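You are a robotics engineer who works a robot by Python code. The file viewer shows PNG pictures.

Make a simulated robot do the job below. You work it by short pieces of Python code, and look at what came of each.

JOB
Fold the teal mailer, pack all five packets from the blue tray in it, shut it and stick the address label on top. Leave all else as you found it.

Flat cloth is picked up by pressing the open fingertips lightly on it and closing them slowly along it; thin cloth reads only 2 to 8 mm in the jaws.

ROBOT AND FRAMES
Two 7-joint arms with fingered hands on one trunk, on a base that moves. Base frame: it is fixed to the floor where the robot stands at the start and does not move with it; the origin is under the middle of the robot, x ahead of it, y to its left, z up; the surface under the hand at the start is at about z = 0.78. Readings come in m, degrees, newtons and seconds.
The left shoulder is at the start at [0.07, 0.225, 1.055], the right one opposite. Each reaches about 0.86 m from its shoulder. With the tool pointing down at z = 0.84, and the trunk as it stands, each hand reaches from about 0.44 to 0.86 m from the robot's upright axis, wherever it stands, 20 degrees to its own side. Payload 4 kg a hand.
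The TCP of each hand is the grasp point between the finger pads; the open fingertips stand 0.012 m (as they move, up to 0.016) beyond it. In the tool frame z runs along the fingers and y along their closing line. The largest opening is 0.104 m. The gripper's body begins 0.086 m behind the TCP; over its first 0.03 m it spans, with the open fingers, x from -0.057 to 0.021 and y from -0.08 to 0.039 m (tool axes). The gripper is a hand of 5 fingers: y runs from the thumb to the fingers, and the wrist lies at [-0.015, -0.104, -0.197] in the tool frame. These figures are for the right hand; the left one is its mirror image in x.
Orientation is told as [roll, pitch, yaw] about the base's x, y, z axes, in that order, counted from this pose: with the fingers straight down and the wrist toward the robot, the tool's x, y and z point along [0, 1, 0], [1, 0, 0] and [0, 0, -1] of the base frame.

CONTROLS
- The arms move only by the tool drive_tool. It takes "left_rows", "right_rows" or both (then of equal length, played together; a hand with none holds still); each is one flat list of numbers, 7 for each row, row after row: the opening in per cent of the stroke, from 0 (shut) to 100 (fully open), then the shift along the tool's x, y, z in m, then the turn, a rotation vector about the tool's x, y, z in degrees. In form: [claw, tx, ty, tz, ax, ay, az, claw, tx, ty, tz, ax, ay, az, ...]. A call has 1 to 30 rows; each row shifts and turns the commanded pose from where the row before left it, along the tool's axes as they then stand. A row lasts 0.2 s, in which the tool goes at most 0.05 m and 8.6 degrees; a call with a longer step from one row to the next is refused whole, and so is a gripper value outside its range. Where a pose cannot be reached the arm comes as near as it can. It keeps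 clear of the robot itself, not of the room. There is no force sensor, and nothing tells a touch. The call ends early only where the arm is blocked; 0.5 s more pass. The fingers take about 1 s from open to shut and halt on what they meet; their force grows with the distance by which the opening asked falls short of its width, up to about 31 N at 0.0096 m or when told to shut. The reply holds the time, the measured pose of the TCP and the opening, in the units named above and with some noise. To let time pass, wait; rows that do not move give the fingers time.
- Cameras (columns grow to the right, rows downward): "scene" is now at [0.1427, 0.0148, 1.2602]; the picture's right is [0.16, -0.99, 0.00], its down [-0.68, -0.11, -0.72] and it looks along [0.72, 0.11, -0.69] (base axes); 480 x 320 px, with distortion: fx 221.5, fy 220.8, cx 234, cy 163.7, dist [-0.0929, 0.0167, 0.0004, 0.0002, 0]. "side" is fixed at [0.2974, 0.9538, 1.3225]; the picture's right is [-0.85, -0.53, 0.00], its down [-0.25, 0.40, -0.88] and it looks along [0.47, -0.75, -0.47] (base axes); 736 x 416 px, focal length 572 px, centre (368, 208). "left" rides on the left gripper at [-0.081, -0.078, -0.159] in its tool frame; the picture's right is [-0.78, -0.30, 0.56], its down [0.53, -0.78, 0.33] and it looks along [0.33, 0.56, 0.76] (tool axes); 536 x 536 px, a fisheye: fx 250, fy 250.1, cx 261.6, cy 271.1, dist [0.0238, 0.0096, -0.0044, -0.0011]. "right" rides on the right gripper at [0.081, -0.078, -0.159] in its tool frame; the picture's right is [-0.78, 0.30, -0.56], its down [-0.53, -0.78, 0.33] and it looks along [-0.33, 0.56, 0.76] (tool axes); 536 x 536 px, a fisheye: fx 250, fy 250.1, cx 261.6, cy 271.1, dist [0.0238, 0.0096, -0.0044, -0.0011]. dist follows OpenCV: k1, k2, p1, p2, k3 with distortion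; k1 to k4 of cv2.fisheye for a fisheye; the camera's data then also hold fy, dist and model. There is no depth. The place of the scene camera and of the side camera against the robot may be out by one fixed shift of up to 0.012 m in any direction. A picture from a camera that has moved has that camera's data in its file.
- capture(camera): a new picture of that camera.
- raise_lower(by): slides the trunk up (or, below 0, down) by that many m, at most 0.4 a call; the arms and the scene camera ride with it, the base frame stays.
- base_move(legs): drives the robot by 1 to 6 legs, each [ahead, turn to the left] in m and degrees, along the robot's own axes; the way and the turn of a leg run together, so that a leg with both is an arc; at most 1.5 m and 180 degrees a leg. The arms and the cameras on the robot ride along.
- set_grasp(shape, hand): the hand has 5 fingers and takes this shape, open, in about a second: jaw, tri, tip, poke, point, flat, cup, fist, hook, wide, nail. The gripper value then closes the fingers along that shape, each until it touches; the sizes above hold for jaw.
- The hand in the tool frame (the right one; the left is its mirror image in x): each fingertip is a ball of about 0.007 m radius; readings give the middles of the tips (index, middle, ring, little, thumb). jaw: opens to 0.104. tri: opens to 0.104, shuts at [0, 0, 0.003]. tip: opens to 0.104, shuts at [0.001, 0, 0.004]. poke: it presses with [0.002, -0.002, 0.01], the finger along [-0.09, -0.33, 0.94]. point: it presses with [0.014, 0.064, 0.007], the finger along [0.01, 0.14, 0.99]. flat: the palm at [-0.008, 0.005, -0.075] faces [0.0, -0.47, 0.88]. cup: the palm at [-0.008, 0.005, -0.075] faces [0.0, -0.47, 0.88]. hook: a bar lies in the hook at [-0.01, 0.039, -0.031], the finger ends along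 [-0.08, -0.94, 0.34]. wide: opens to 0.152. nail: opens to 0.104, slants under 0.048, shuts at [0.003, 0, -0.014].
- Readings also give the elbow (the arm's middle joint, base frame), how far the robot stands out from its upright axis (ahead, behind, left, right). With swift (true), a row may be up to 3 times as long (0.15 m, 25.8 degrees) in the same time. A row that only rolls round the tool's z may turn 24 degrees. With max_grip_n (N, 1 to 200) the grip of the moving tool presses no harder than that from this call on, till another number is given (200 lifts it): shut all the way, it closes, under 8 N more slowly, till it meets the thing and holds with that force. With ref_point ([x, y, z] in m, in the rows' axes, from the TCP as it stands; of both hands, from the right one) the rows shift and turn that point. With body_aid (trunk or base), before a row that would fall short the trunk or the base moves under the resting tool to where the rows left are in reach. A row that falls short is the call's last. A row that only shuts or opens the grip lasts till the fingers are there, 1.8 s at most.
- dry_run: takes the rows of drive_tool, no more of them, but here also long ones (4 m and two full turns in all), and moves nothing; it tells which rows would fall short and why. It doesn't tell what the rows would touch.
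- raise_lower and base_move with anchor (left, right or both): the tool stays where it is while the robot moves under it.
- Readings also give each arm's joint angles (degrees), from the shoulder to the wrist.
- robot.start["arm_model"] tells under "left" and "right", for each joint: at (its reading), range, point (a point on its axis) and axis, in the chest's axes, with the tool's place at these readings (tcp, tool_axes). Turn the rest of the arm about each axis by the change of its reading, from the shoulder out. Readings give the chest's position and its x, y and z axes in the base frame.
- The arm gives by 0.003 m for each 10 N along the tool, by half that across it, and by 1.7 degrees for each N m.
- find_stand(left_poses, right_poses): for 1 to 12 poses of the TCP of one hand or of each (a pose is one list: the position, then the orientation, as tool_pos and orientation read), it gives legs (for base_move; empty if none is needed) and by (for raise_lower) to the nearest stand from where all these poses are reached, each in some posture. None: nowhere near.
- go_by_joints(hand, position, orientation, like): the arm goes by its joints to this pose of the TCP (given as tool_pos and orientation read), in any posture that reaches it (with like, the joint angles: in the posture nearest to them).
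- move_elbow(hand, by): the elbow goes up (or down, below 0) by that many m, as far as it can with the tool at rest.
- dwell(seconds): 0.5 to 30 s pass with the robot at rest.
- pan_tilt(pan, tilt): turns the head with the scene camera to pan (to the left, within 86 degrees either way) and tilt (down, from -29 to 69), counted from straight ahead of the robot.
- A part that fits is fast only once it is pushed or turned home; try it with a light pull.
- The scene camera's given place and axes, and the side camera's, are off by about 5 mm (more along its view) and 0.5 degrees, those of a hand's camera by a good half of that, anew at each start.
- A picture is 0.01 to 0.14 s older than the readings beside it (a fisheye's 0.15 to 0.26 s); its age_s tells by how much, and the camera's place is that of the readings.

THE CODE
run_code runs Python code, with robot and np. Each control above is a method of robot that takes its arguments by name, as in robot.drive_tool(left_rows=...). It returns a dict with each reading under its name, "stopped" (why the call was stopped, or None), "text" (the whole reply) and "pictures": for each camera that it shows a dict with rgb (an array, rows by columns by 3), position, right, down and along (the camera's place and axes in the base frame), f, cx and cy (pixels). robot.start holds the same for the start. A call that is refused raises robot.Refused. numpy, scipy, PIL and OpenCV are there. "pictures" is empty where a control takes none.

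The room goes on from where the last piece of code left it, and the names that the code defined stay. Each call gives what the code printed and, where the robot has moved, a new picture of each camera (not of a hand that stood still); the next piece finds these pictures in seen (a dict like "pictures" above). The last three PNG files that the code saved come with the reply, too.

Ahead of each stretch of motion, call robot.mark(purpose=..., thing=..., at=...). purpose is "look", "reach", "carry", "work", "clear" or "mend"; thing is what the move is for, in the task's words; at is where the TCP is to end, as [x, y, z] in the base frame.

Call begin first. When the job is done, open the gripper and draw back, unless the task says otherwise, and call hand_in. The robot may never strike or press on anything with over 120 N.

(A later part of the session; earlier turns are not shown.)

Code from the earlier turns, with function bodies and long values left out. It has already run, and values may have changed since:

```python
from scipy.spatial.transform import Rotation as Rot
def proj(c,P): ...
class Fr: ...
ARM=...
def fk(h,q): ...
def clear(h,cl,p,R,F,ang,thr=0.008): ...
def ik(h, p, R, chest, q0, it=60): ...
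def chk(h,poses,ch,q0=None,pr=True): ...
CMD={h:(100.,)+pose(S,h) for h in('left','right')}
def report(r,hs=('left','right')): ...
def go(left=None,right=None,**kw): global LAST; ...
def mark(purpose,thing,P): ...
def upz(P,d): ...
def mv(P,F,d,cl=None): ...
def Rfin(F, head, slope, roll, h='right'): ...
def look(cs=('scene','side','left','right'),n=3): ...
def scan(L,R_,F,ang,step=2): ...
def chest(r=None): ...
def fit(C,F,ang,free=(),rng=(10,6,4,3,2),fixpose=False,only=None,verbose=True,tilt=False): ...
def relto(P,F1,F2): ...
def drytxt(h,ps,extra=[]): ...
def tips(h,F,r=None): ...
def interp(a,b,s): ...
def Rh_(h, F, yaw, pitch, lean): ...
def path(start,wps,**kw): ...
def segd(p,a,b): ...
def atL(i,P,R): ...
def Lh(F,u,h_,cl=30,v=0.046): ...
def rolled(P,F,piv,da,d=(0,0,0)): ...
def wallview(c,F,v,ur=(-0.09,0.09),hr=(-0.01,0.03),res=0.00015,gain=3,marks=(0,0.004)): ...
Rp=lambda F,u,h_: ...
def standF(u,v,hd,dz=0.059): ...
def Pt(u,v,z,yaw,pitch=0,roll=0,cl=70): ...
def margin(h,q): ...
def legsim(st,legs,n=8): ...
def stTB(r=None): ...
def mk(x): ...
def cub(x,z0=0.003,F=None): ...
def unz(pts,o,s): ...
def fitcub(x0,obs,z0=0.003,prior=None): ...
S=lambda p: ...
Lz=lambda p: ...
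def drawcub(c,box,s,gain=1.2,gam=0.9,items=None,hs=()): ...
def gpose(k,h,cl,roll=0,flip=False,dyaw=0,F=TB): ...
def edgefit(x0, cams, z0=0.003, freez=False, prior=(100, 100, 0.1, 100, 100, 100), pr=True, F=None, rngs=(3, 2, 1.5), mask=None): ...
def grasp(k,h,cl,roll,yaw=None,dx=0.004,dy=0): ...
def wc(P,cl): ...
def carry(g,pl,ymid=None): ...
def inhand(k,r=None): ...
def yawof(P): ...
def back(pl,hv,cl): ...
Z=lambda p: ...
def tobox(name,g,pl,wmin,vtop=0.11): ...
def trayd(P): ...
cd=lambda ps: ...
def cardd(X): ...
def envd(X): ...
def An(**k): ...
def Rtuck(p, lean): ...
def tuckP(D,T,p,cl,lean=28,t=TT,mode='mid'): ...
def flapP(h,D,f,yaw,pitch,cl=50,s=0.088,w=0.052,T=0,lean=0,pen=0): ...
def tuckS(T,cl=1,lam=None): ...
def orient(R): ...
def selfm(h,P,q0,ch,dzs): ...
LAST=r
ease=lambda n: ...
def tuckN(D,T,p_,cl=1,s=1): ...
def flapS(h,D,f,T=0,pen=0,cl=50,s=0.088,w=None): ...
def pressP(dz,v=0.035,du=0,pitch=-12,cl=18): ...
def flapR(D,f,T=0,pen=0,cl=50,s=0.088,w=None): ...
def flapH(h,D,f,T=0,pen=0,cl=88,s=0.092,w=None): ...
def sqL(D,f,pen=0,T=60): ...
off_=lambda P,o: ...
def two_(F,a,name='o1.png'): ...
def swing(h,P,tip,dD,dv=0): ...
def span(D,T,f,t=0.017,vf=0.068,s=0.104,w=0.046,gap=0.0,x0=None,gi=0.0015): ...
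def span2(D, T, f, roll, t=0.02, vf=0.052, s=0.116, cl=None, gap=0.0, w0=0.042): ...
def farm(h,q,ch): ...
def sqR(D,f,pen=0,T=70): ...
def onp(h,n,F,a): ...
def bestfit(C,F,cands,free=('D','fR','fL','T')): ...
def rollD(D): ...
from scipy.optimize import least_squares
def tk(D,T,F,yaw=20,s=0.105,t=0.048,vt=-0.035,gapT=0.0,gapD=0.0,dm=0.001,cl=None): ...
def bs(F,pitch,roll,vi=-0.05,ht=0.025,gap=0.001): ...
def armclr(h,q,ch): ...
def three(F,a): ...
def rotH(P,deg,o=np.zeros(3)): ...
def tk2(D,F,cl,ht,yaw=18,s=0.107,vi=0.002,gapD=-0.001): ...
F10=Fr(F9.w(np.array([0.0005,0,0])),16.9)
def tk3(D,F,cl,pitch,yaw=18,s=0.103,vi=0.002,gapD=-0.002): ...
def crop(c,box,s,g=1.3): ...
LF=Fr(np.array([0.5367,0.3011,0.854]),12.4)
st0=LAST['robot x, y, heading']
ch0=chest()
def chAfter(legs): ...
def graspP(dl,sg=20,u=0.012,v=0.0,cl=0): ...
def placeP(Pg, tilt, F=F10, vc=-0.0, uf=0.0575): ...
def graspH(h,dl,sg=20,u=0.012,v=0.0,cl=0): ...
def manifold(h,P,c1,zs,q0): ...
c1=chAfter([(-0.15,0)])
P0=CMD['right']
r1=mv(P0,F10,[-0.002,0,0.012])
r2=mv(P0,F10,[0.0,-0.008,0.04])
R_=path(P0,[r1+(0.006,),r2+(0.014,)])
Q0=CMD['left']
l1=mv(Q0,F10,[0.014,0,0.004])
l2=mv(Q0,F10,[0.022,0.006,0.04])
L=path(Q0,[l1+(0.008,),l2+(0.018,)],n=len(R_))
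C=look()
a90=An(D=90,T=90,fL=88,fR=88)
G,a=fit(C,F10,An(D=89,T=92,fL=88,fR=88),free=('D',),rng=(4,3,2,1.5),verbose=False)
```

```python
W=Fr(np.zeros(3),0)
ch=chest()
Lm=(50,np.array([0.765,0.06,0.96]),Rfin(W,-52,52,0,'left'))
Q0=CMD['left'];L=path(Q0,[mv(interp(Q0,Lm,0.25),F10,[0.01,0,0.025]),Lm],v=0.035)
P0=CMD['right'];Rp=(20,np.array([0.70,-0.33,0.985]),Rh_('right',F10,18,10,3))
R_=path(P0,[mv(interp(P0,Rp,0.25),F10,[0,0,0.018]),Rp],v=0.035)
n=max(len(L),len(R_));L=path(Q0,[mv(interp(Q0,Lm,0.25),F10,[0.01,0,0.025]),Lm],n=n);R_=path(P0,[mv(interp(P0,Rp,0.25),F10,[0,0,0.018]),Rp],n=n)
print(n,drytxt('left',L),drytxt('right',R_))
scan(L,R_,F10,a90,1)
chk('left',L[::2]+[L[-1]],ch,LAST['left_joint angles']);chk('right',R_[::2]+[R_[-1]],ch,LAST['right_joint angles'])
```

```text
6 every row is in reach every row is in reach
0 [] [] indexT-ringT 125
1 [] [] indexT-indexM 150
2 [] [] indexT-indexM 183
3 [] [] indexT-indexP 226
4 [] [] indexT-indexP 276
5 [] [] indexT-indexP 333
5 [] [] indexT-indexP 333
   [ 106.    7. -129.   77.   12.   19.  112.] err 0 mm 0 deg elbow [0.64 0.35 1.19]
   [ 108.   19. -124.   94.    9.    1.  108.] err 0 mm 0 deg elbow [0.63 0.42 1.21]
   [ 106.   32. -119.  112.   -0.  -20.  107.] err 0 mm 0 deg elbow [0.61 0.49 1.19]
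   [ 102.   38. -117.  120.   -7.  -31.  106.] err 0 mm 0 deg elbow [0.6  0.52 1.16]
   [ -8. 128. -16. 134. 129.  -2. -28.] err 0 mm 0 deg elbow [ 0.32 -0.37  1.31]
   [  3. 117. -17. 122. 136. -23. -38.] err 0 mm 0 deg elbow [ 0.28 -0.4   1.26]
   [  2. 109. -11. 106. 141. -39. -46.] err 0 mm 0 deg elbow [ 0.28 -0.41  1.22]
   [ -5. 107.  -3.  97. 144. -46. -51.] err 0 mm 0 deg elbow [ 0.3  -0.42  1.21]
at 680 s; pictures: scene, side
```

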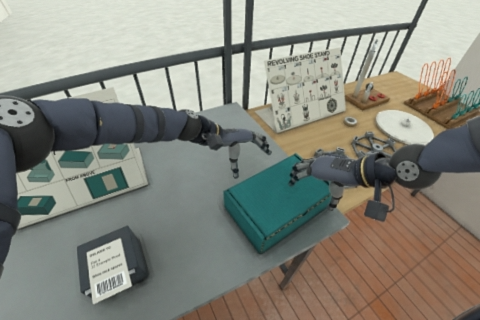

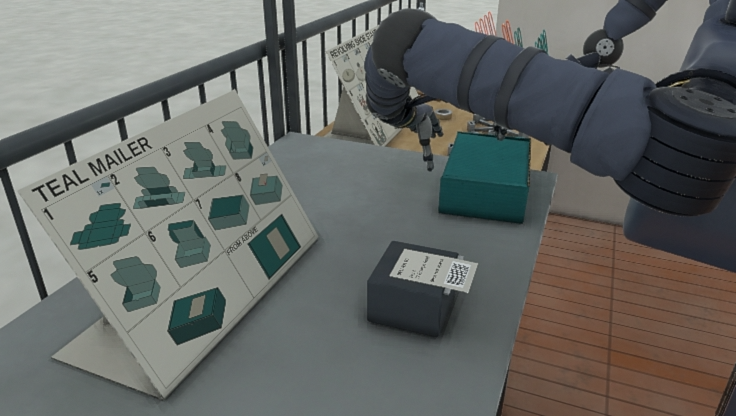

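```python
mark('reach','address label',L[-1])
r=go(L,R_)
if not r['stopped']:
    c0=chest()
    robot.mark(purpose='reach',thing='address label',at=[0.585,0.073,0.96])
    r=robot.base_move(legs=[[-0.18,0]]);LAST=r;c1=chest()
    print(r['stopped'],r['robot x, y, heading'],c1.o)
    for h in('left','right'): CMD[h]=relto(CMD[h],c0,c1)
    report(r)
```

```text
t 683.1 rows 6
left pos [0.7662 0.0582 0.9605] err mm [ 1.2 -1.8  0.5] rot 0.3 w 0.0494 q [ 104.   37. -118.  120.   -8.  -31.  109.] elb [0.6043, 0.5085, 1.1727]
right pos [ 0.6972 -0.3268  0.9831] err mm [-2.8  3.2 -1.9] rot 0.1 w 0.0197 q [ -4. 103.  -1.  98. 137. -48. -47.] elb [0.2924, -0.4209, 1.1869]
None [0.0586, 0.1384, -4.4] [0.0581 0.1413 1.1161]
left pos [0.5884 0.0692 0.9614] err mm [ 2.5 -1.   1.1] rot 0.1 w 0.0507 q [ 104.   37. -118.  120.   -8.  -31.  109.] elb [0.4279, 0.5243, 1.1714]
right pos [ 0.5183 -0.3156  0.985 ] err mm [-0.4  3.8 -0.3] rot 0.2 w 0.0202 q [ -4. 103.  -1.  98. 137. -48. -47.] elb [0.1132, -0.4098, 1.1929]
at 685 s; pictures: scene, right, left, side
```

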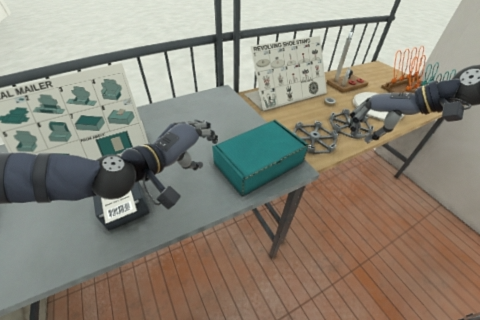

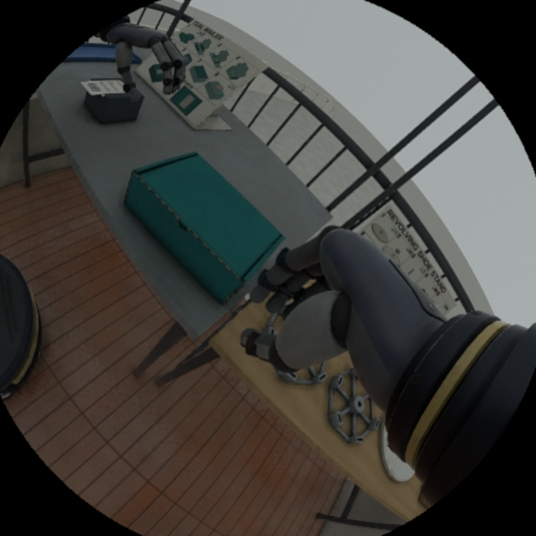

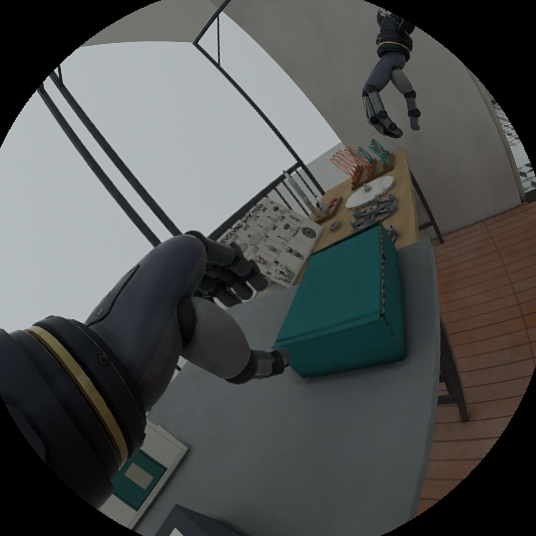

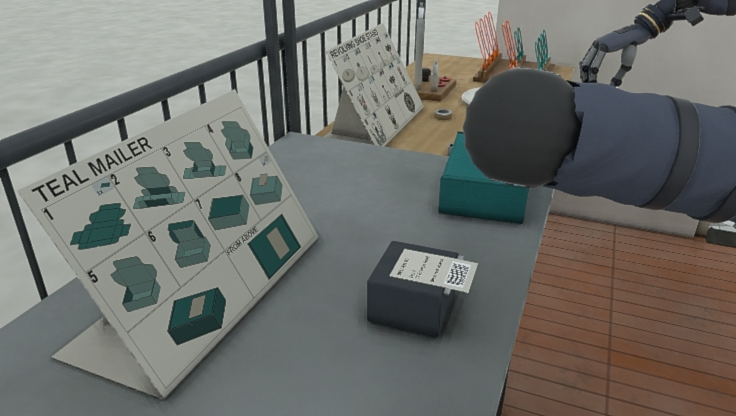

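```python
ch=chest();DL=-38
Pg=graspH('left',DL,20,u=0.012,v=0.0,cl=30)
zt=Pg[2][:,2];hd=np.array([zt[0],zt[1],0]);hd/=np.linalg.norm(hd)
Ppre=(30,Pg[1]-hd*0.055+np.array([0,0,0.004]),Pg[2])
Q0=CMD['left'];m1=interp(Q0,Ppre,0.55);m1=(m1[0],np.array([0.49,0.22,0.925]),m1[2])
L=path(Q0,[m1,Ppre+(0.025,)],v=0.035);print(len(L),Ppre[1])
scan(L,None,F10,a90,1)
q,_=chk('left',L,ch,LAST['left_joint angles'])
print(drytxt('left',L,[Pg]))
manifold('left',Pg,ch,(1.12,1.08,1.04,1.0,0.96,0.92,0.88,0.85),q)
```

```text
11 [0.4988 0.3274 0.858 ]
0 []  indexT-indexP 361
1 []  indexT-indexP 391
2 []  indexT-indexP 421
3 []  indexT-indexP 450
4 []  indexT-indexP 477
5 []  indexT-indexP 502
6 []  indexT-indexP 527
7 []  indexT-indexP 550
8 []  indexT-indexP 573
9 []  indexT-indexP 595
10 []  indexT-indexP 615
10 []  indexT-indexP 615
   [ 100.   44. -118.  129.  -16.  -39.  108.] err 0 mm 0 deg elbow [0.41 0.56 1.15]
   [  95.   50. -119.  135.  -24.  -45.  108.] err 0 mm 0 deg elbow [0.39 0.58 1.13]
   [  91.   56. -120.  140.  -34.  -49.  109.] err 0 mm 0 deg elbow [0.36 0.61 1.11]
   [ 64.  65. -99. 142. -42. -44. 102.] err 2 mm 1 deg elbow [0.31 0.64 1.05]
   [ 48.  70. -88. 142. -55. -42. 107.] err 3 mm 1 deg elbow [0.27 0.65 1.03]
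   [ 44.  73. -89. 142. -64. -46. 113.] err 0 mm 0 deg elbow [0.25 0.66 1.03]
   [ 41.  75. -91. 140. -74. -50. 121.] err 0 mm 0 deg elbow [0.24 0.67 1.04]
   [ 39.  76. -92. 136. -82. -54. 127.] err 0 mm 0 deg elbow [0.23 0.67 1.04]
   [ 36.  76. -94. 133. -88. -60. 132.] err 0 mm 0 deg elbow [0.23 0.67 1.04]
   [ 34.  75. -95. 128. -93. -65. 136.] err 0 mm 0 deg elbow [0.23 0.67 1.03]
   [ 33.  74. -95. 123. -96. -70. 140.] err 0 mm 0 deg elbow [0.23 0.67 1.02]
every row is in reach
     z 1.12 [  82.   56. -147.  119.  -77.  -87.  142.] res 15.2 [0.35 0.61 1.07]
     z 1.08 [  81.   55. -147.  118.  -77.  -89.  142.] res 3.9 [0.36 0.61 1.07]
     z 1.04 [  67.   62. -129.  118.  -82.  -79.  140.] res 0.0 [0.32 0.63 1.04]
     z 1.00 [ 38.  67. -93. 118. -90. -65. 139.] res 0.0 [0.26 0.65 1.  ]
     z 0.96 [  9.  64. -58. 118. -97. -52. 140.] res 0.0 [0.2  0.65 0.96]
     z 0.92 [  -9.   56.  -35.  118. -107.  -39.  144.] res 0.0 [0.15 0.63 0.92]
     z 0.88 [ -18.   44.  -19.  118. -124.  -27.  154.] res 0.0 [0.11 0.59 0.88]
     z 0.85 [ -21.   34.  -11.  118. -146.  -19.  172.] res 1.2 [0.08 0.55 0.85]
at 685 s; pictures: scene, side
```

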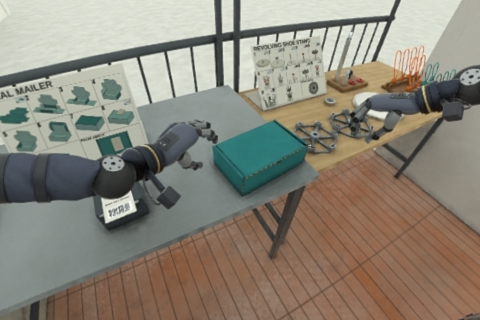

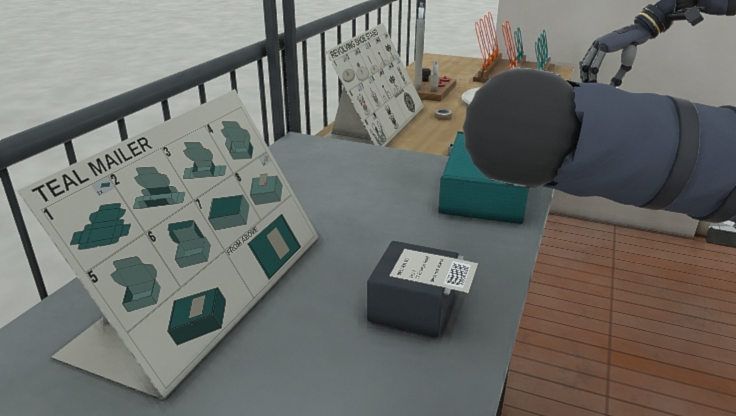

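```python
m0=interp(Q0,Ppre,0.35);m0=(m0[0],np.array([0.555,0.115,0.905]),m0[2])
m1=interp(Q0,Ppre,0.72);m1=(m1[0],np.array([0.497,0.215,0.868]),m1[2])
L=path(Q0,[m0,m1,Ppre+(0.025,)],v=0.032);print(len(L))
for P in L: print(clear('left',*P,F10,a90,0.035))
q,_=chk('left',L,ch,LAST['left_joint angles'])
d=drytxt('left',L,[Pg]);print(d)
```

```text
11
[]
[]
[]
[]
[]
[]
['label:ringT 34']
['label:ringT 28']
['label:ringT 24']
['label:ringT 20']
['printer:ringT 33', 'label:middleT 18']
   [  94.   40. -117.  124.  -21.  -41.  110.] err 0 mm 0 deg elbow [0.42 0.54 1.13]
   [  86.   43. -117.  127.  -32.  -49.  112.] err 0 mm 0 deg elbow [0.41 0.55 1.09]
   [  80.   46. -118.  129.  -42.  -56.  114.] err 0 mm 0 deg elbow [0.4  0.57 1.07]
   [  75.   49. -121.  131.  -52.  -61.  115.] err 0 mm 0 deg elbow [0.38 0.58 1.05]
   [  71.   53. -123.  132.  -62.  -66.  117.] err 0 mm 0 deg elbow [0.36 0.6  1.04]
   [  68.   56. -126.  132.  -70.  -70.  120.] err 0 mm 0 deg elbow [0.34 0.61 1.03]
   [  66.   59. -127.  131.  -76.  -72.  124.] err 0 mm 0 deg elbow [0.33 0.62 1.03]
   [  65.   62. -128.  129.  -80.  -75.  128.] err 0 mm 0 deg elbow [0.31 0.63 1.03]
   [  64.   65. -129.  127.  -84.  -77.  132.] err 0 mm 0 deg elbow [0.3  0.64 1.04]
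   [  63.   67. -130.  125.  -88.  -79.  135.] err 0 mm 0 deg elbow [0.29 0.65 1.04]
   [  63.   70. -130.  123.  -90.  -81.  139.] err 0 mm 0 deg elbow [0.28 0.65 1.05]
every row is in reach
at 685 s; pictures: scene, side
```

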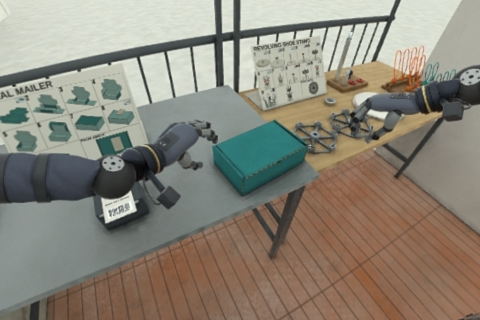

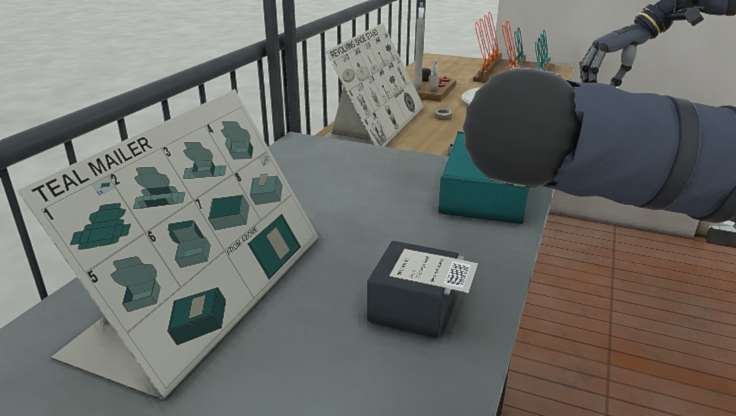

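```python
Ppre=(30,LF.w(np.array([-0.04,-0.006,0.002])),Pg[2])
m1=interp(Q0,Ppre,0.75);m1=(m1[0],np.array([0.503,0.205,0.868]),m1[2])
L=path(Q0,[m0,m1,Ppre+(0.022,)],v=0.032);print(len(L))
for P in L[4:]: print(clear('left',*P,F10,a90,0.03))
d=drytxt('left',L,[Pg]);print(d)
if d.startswith('every'):
    mark('reach','address label',L[-1])
    r=go(L,None)
    C=look(n=4)
    crop(C['left'],(150,150,450,450),4,2.0).save('a.png');crop(C['side'],(355,215,555,365),6).save('b.png')
```

```text
10
[]
[]
[]
['label:ringT 26']
['label:ringT 22']
['label:ringT 19']
every row is in reach
t 687.4 rows 10
left pos [0.502  0.2862 0.8597] err mm [ 3.1 -0.5  3.7] rot 0.3 w 0.0321 q [  56.   65. -122.  125.  -87.  -79.  132.] elb [0.2939, 0.6422, 1.0169]
right pos [ 0.518  -0.3151  0.9832] err mm [-0.7  4.3 -2.1] rot 0.2 w 0.0202 q [ -4. 103.  -1.  98. 137. -48. -47.] elb [0.1114, -0.4083, 1.1893]
at 687 s; pictures: scene, left, side, a.png, b.png
```

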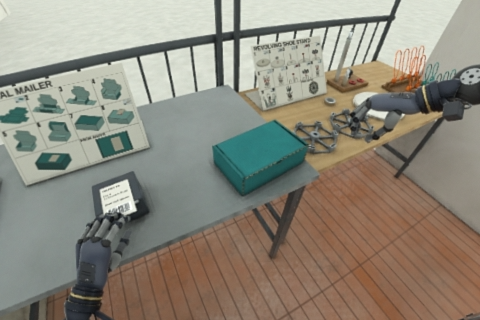

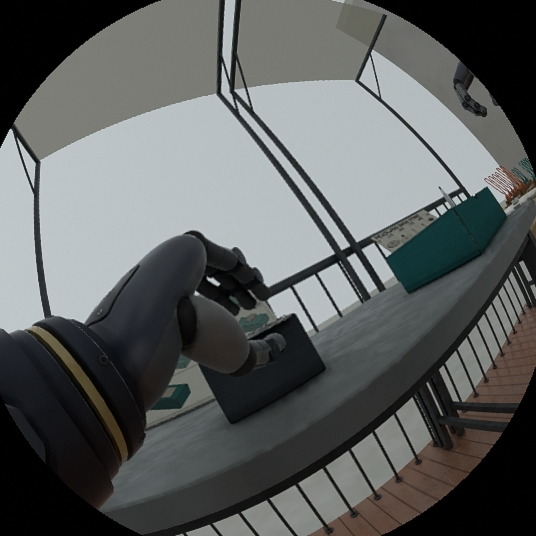

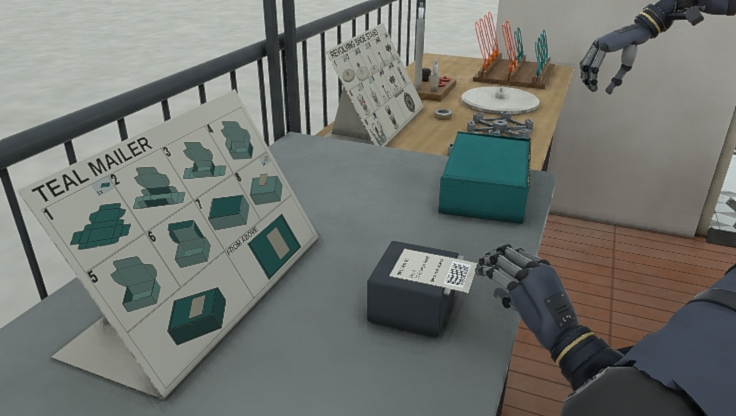

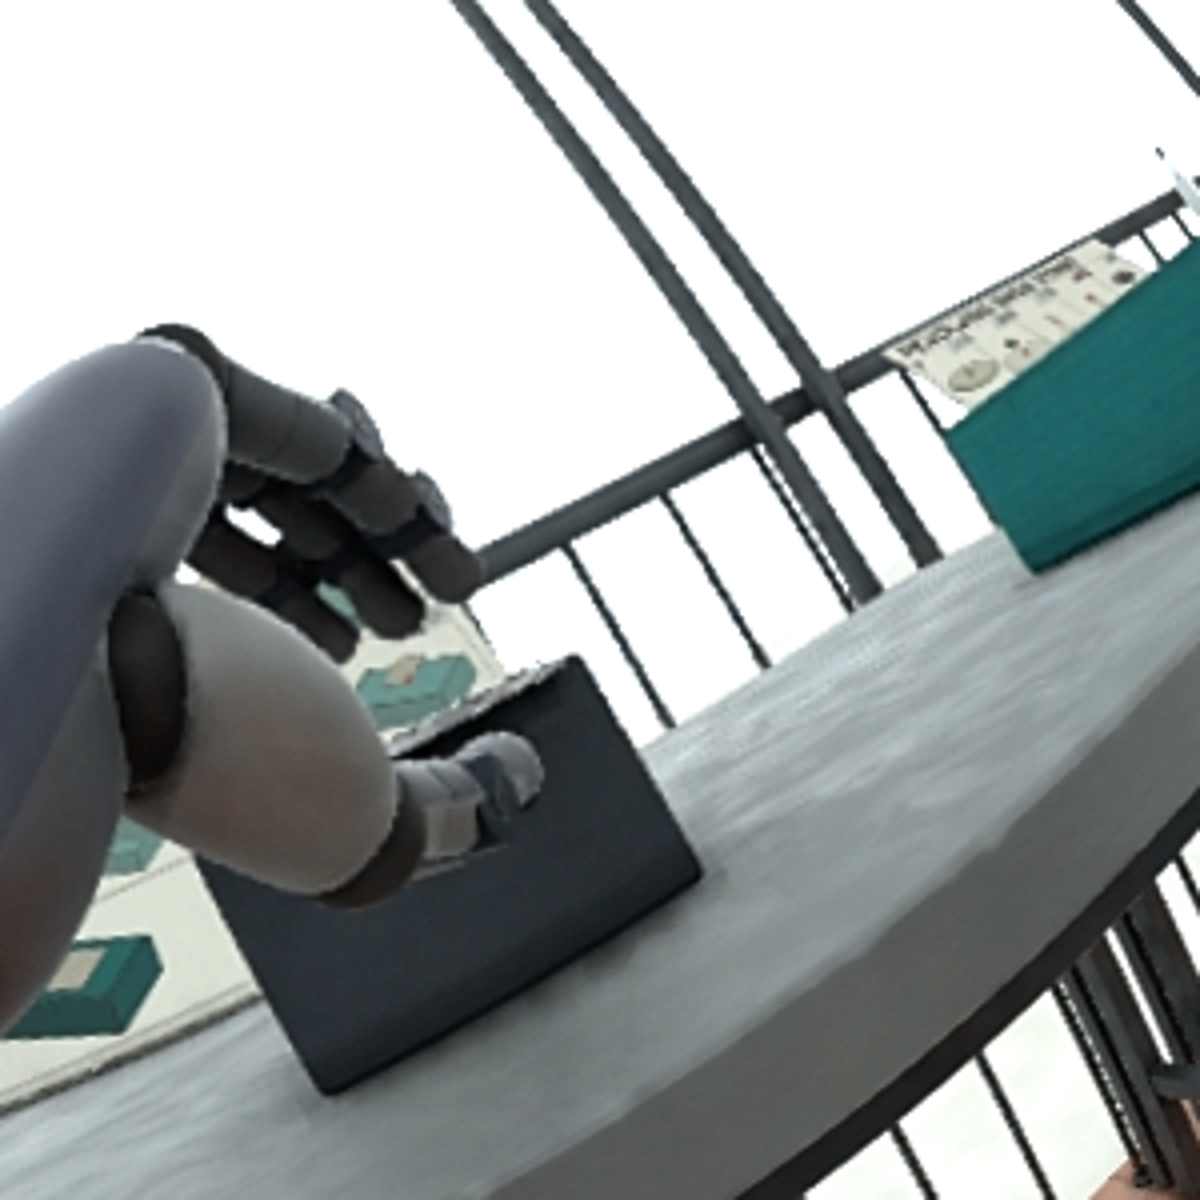

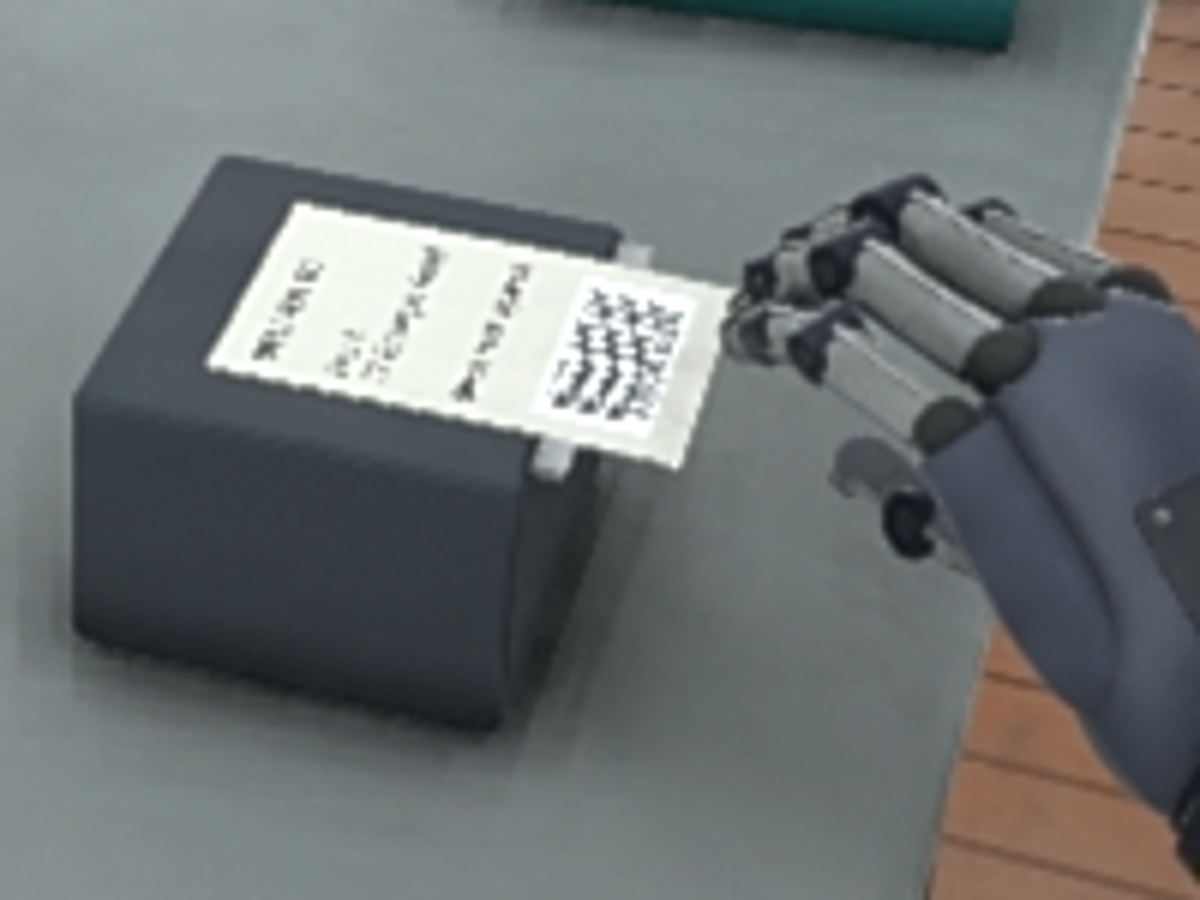

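```python
from PIL import ImageDraw
def ov(c,box,s,polys=(),pts=(),g=1.5):
    im=crop(c,box,s,g);d=ImageDraw.Draw(im)
    T=lambda P:[((u-box[0]+.5)*s,(v-box[1]+.5)*s) for u,v in np.atleast_2d(proj(c,np.array(P)))]
    for P in polys:
        Q=np.vstack([np.linspace(P[i],P[(i+1)%len(P)],8) for i in range(len(P))]);d.line(T(Q),fill=(255,40,0),width=1)
    for P in pts:
        (u,v),=T([P]);d.ellipse([u-3,v-3,u+3,v+3],outline=(0,255,255))
    return im
LC=np.array([[0,0.0385,0],[0,-0.0385,0],[0.115,-0.0385,0],[0.115,0.0385,0]])
tp=tips('left',W)
ov(C['left'],(215,270,325,380),9,[LF.w(LC)],tp,2.5).save('a.png');ov(C['side'],(375,225,545,325),7,[LF.w(LC)],tp).save('b.png');ov(C['scene'],(80,160,170,260),9,[LF.w(LC)],tp,1.0).save('c.png')
print(tips('left',LF).round(4))
```

```text
[[-0.0311 -0.019   0.0249]
 [-0.0216 -0.006   0.0259]
 [-0.0137  0.0081  0.0268]
 [-0.0134  0.0277  0.0332]
 [-0.0417 -0.0044 -0.0161]]
at 687 s; pictures: a.png, b.png, c.png
```

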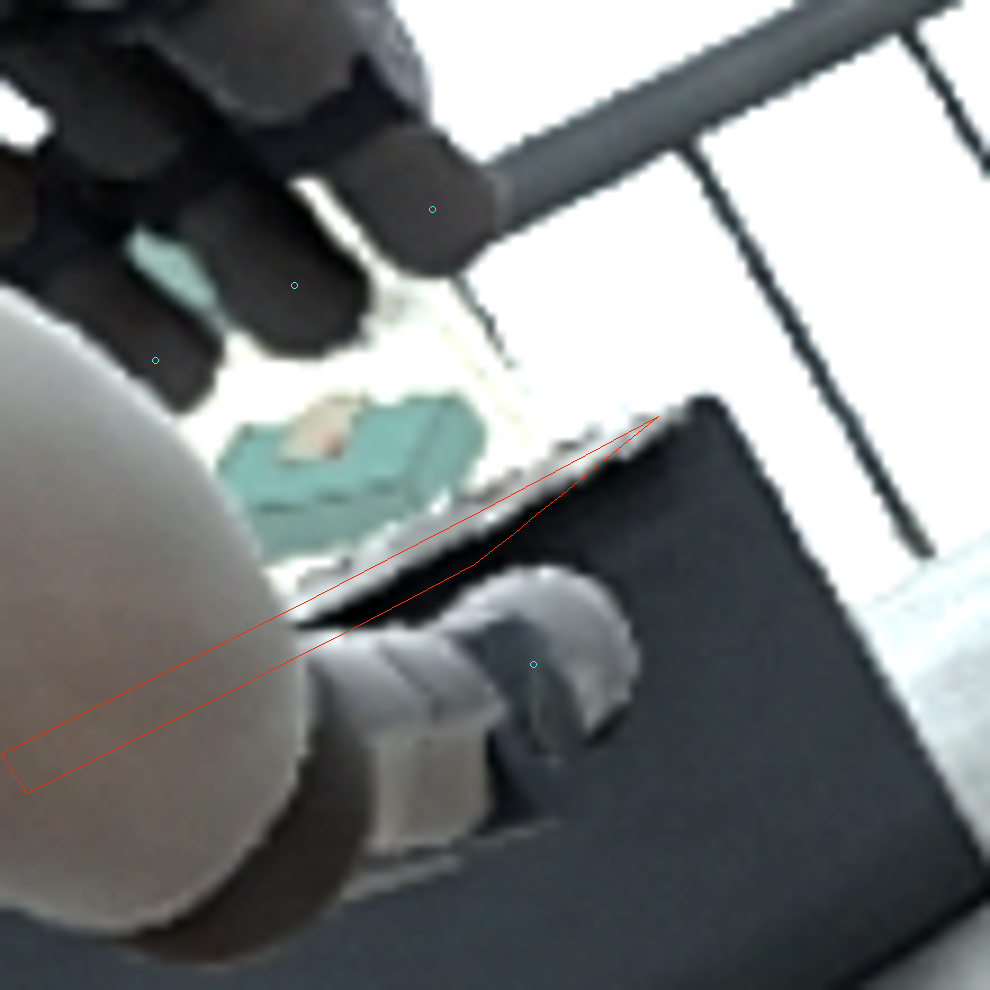

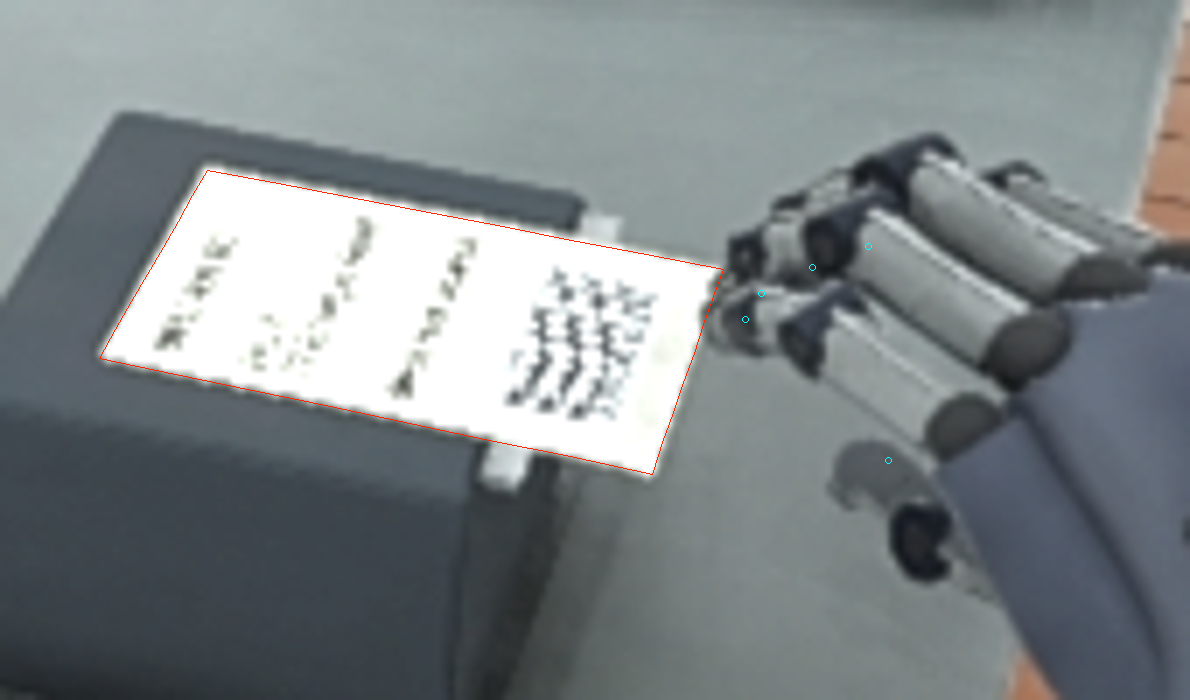

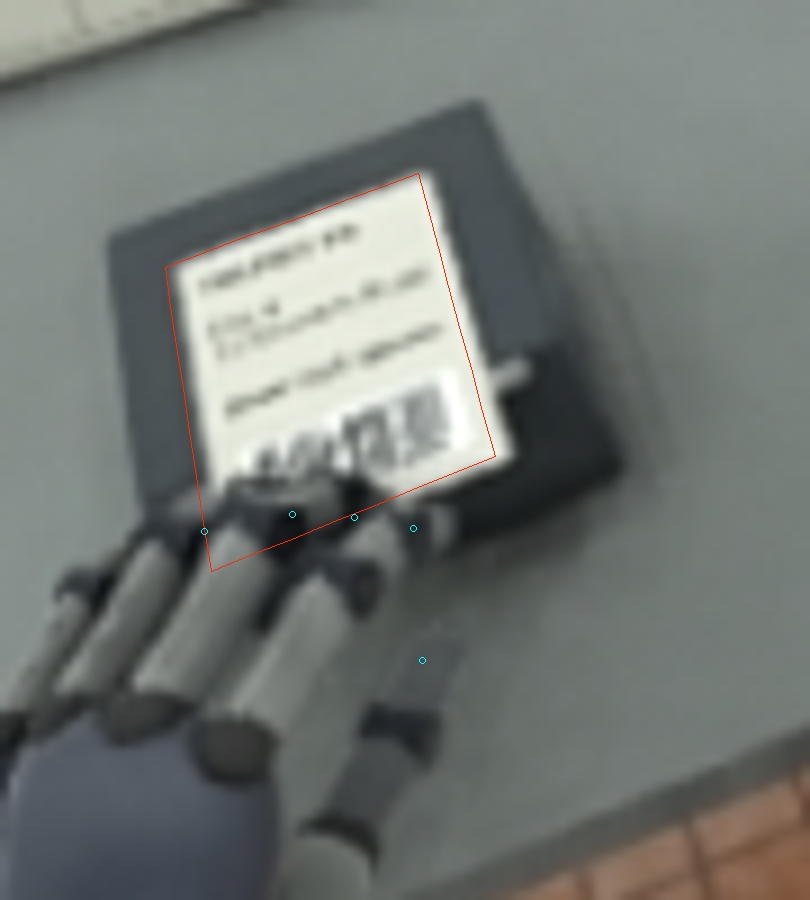

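```python
Pg=(26,LF.w(np.array([0.007,0.0,0.0005])),Pg[2])
L=path(CMD['left'],[wc(Pg,30)+(0.012,)])
Q0=CMD['left'];L=[interp(Q0,wc(Pg,30),s) for s in ease(5)]
mark('reach','address label',L[-1])
r=go(L,None)
C=look(('side','left','scene'),n=4)
tp=tips('left',W)
ov(C['left'],(200,240,340,380),7,[LF.w(LC)],tp,2.5).save('a.png');ov(C['side'],(375,225,545,325),7,[LF.w(LC)],tp).save('b.png')
print(tips('left',LF).round(4))
```

```text
t 688.9 rows 5
left pos [0.5469 0.3005 0.8565] err mm [ 3.4 -2.1  2. ] rot 0.3 w 0.0321 q [  59.   65. -118.  119.  -84.  -74.  138.] elb [0.2971, 0.6397, 1.0257]
right pos [ 0.5183 -0.3152  0.983 ] err mm [-0.4  4.2 -2.3] rot 0.2 w 0.0202 q [ -4. 103.  -1.  98. 137. -48. -46.] elb [0.1114, -0.4083, 1.1893]
[[ 0.0158 -0.0147  0.0217]
 [ 0.0253 -0.0017  0.0227]
 [ 0.0332  0.0124  0.0236]
 [ 0.0335  0.032   0.03  ]
 [ 0.0052 -0.0001 -0.0193]]
at 689 s; pictures: scene, left, side, a.png, b.png
```

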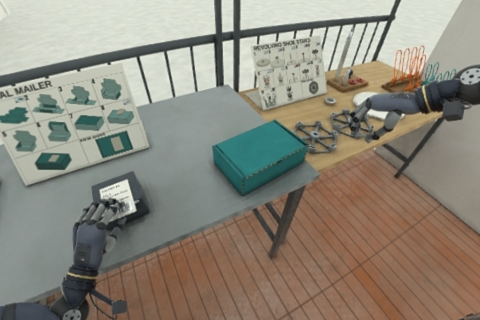

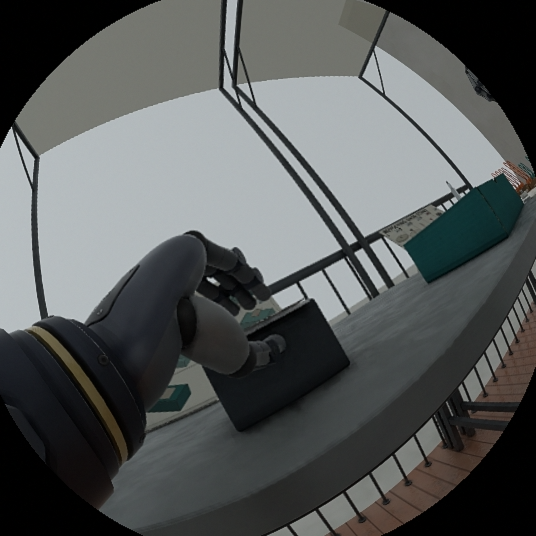

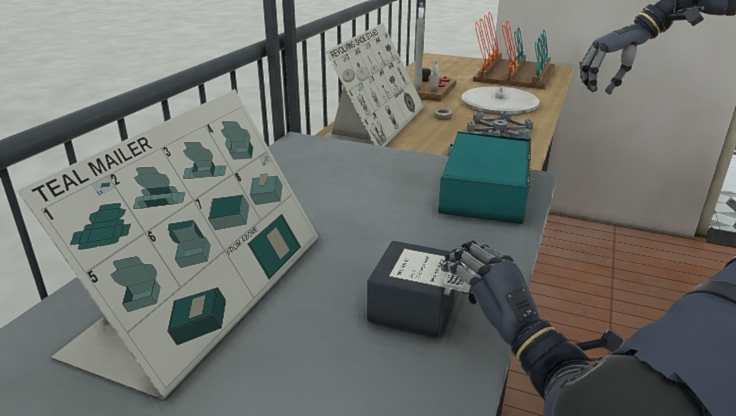

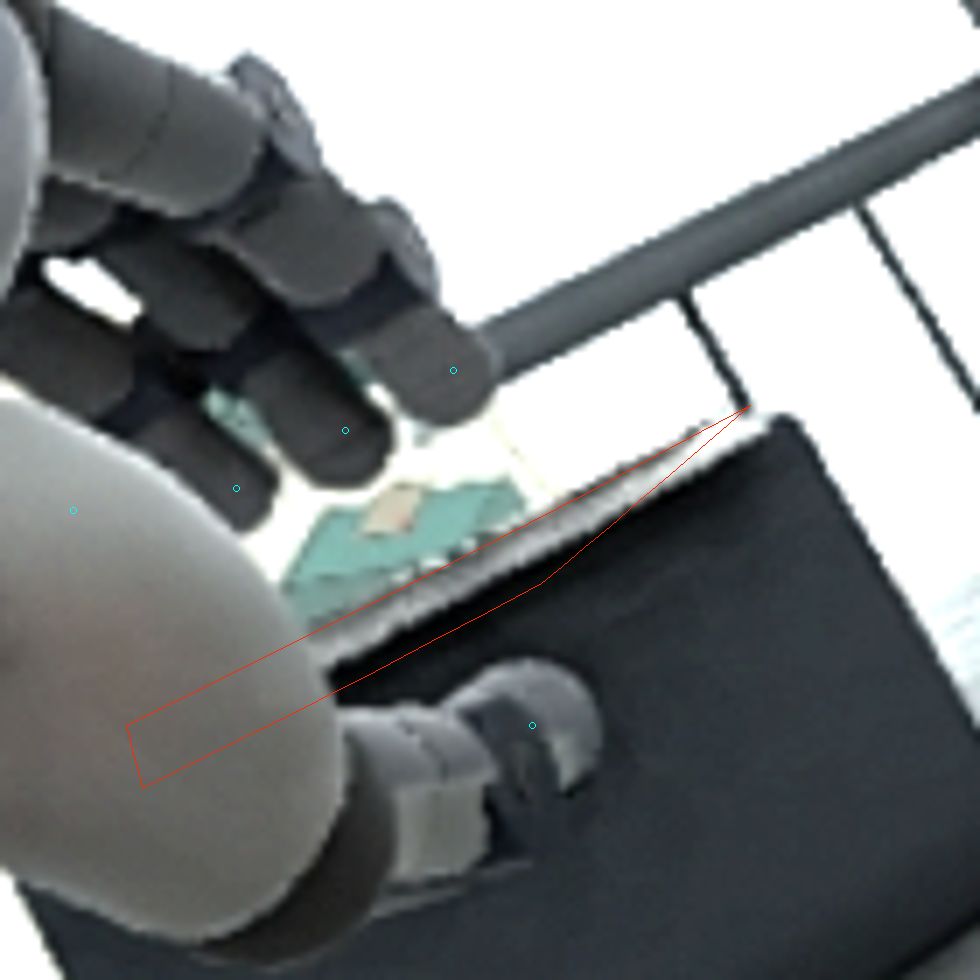

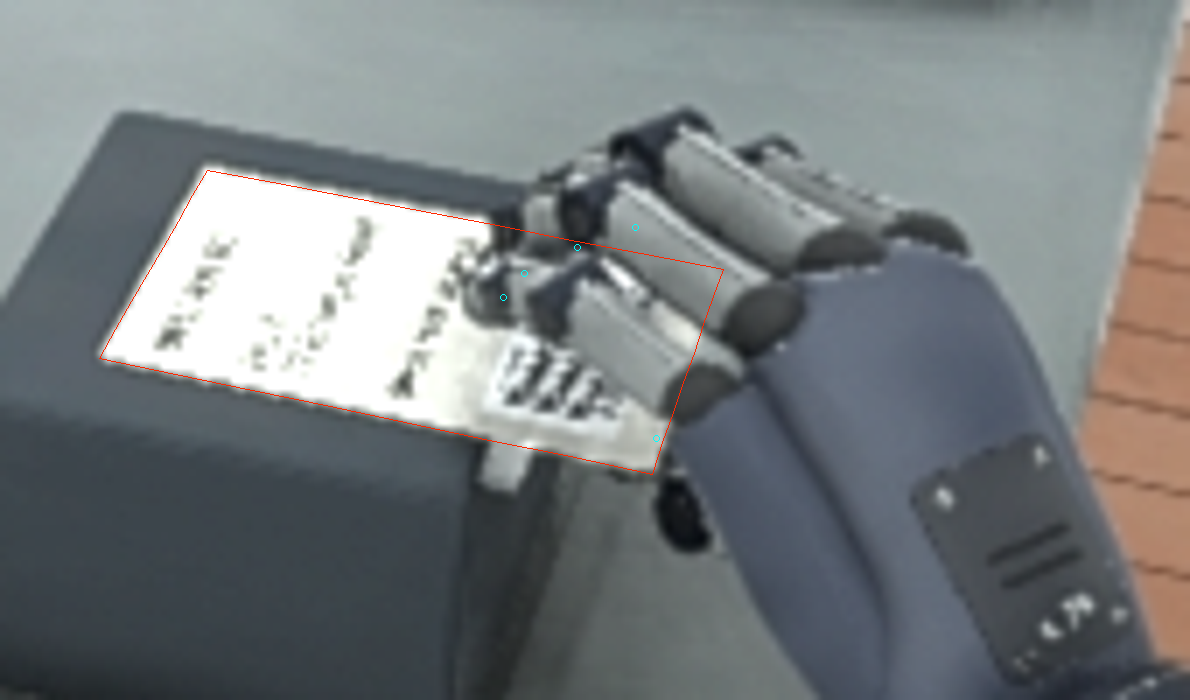

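```python
mark('carry','address label',upz(CMD['left'],0.03))
r=go([wc(CMD['left'],0)],None,max_grip_n=10)
print(tips('left',LF).round(4))
C=look(('side','left'),n=3)
tp=tips('left',W)
ov(C['left'],(200,240,340,380),7,[LF.w(LC)],tp,2.5).save('a.png');ov(C['side'],(375,225,545,325),7,[LF.w(LC)],tp).save('b.png')
```

```text
t 690.8 rows 1
left pos [0.5465 0.3008 0.8576] err mm [ 3.  -1.8  3.1] rot 0.3 w 0.0001 q [  59.   65. -118.  119.  -84.  -74.  138.] elb [0.2971, 0.6397, 1.0257]
right pos [ 0.518  -0.3153  0.9831] err mm [-0.7  4.1 -2.2] rot 0.2 w 0.0202 q [ -4. 103.  -1.  98. 137. -48. -46.] elb [0.1114, -0.4083, 1.1893]
[[ 0.0097 -0.0099  0.0068]
 [ 0.0204  0.003   0.0074]
 [ 0.027   0.0191  0.0073]
 [ 0.0267  0.0365  0.01  ]
 [ 0.0095 -0.0022 -0.0046]]
at 691 s; pictures: scene, left, side, a.png, b.png
```

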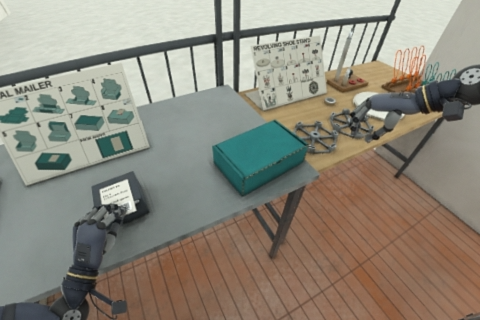

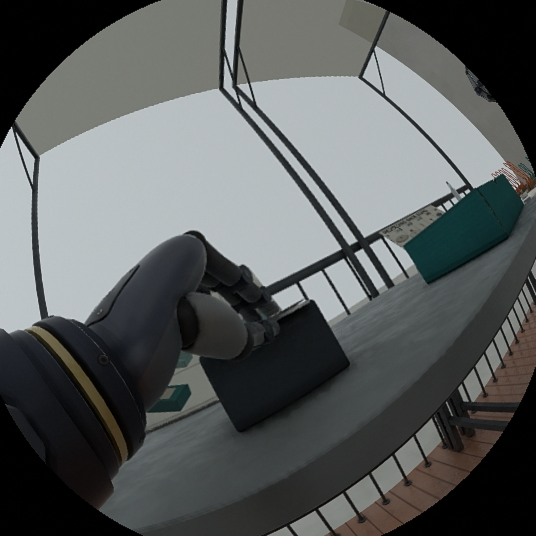

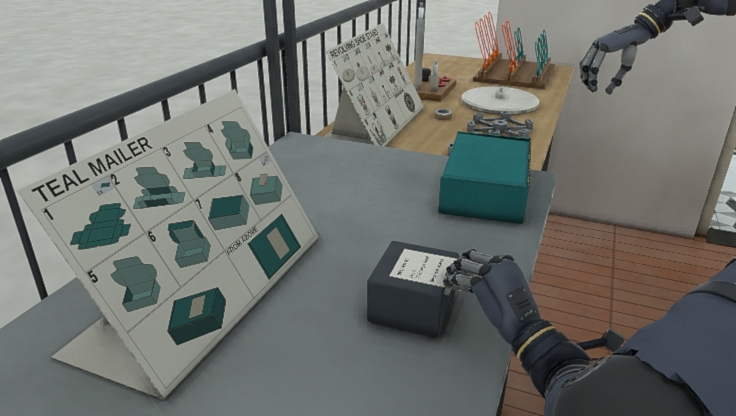

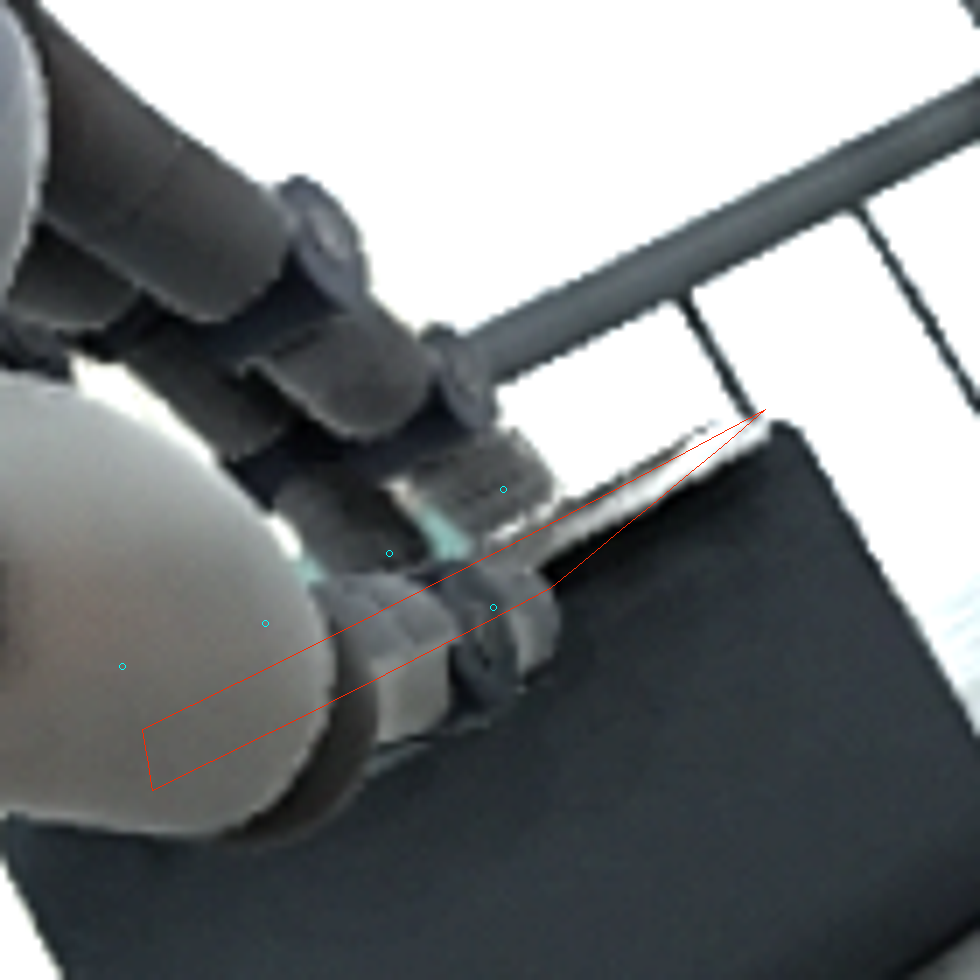

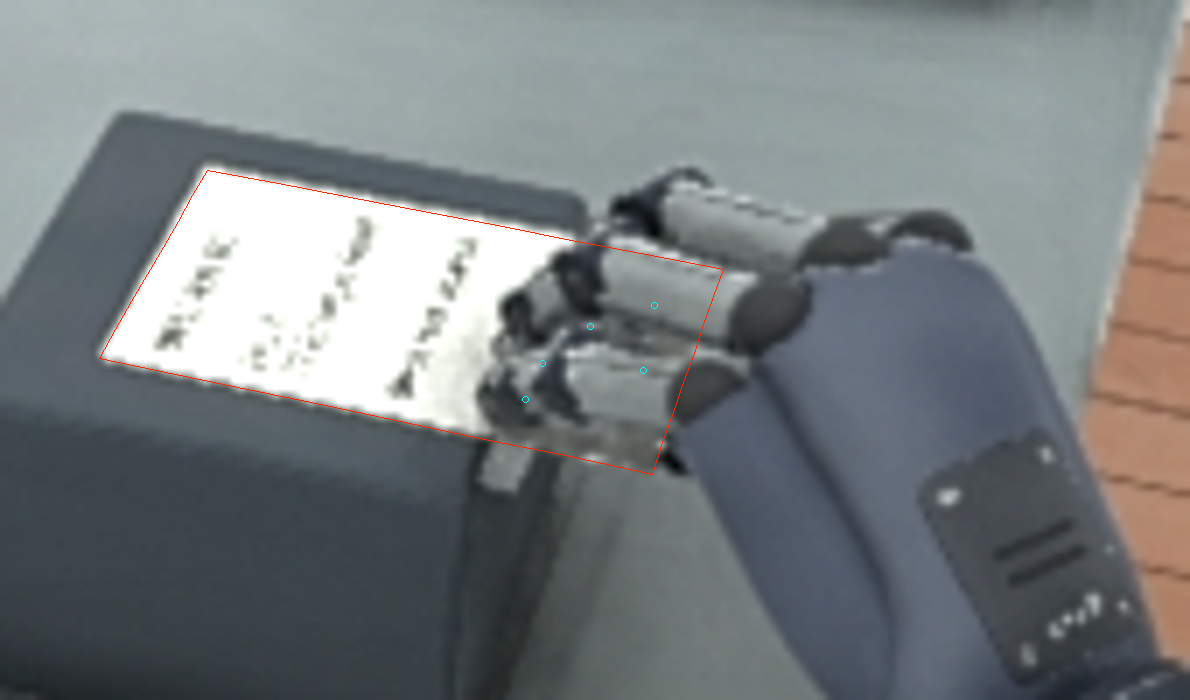

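```python
Q0=CMD['left']
L=[mv(Q0,LF,[-0.006*s,0,0.03*s]) for s in (0.08,0.2,0.36,0.56,0.78,1.0)]
r=go(L,None)
print(tips('left',LF).round(4))
C=look(('side','left','scene','right'),n=4)
tp=tips('left',W)
ov(C['left'],(180,220,360,400),6,[LF.w(LC)],tp,2.5).save('a.png');ov(C['side'],(365,205,545,325),7,[LF.w(LC)],tp).save('b.png');ov(C['scene'],(80,150,170,250),9,[LF.w(LC)],tp,1.0).save('c.png')
```

```text
t 692.4 rows 6
left pos [0.5402 0.3    0.8865] err mm [ 2.5 -1.3  2. ] rot 0.3 w 0.0001 q [  61.   69. -117.  125.  -83.  -71.  135.] elb [0.2828, 0.6506, 1.0412]
right pos [ 0.518  -0.3153  0.9831] err mm [-0.7  4.1 -2.2] rot 0.2 w 0.0202 q [ -4. 104.  -1.  98. 137. -48. -46.] elb [0.1114, -0.4083, 1.1893]
[[ 0.0034 -0.0094  0.0357]
 [ 0.0143  0.0024  0.034 ]
 [ 0.0203  0.0194  0.0367]
 [ 0.02    0.0377  0.038 ]
 [ 0.0038 -0.0015  0.0261]]
at 692 s; pictures: scene, left, side, a.png, b.png, c.png
```

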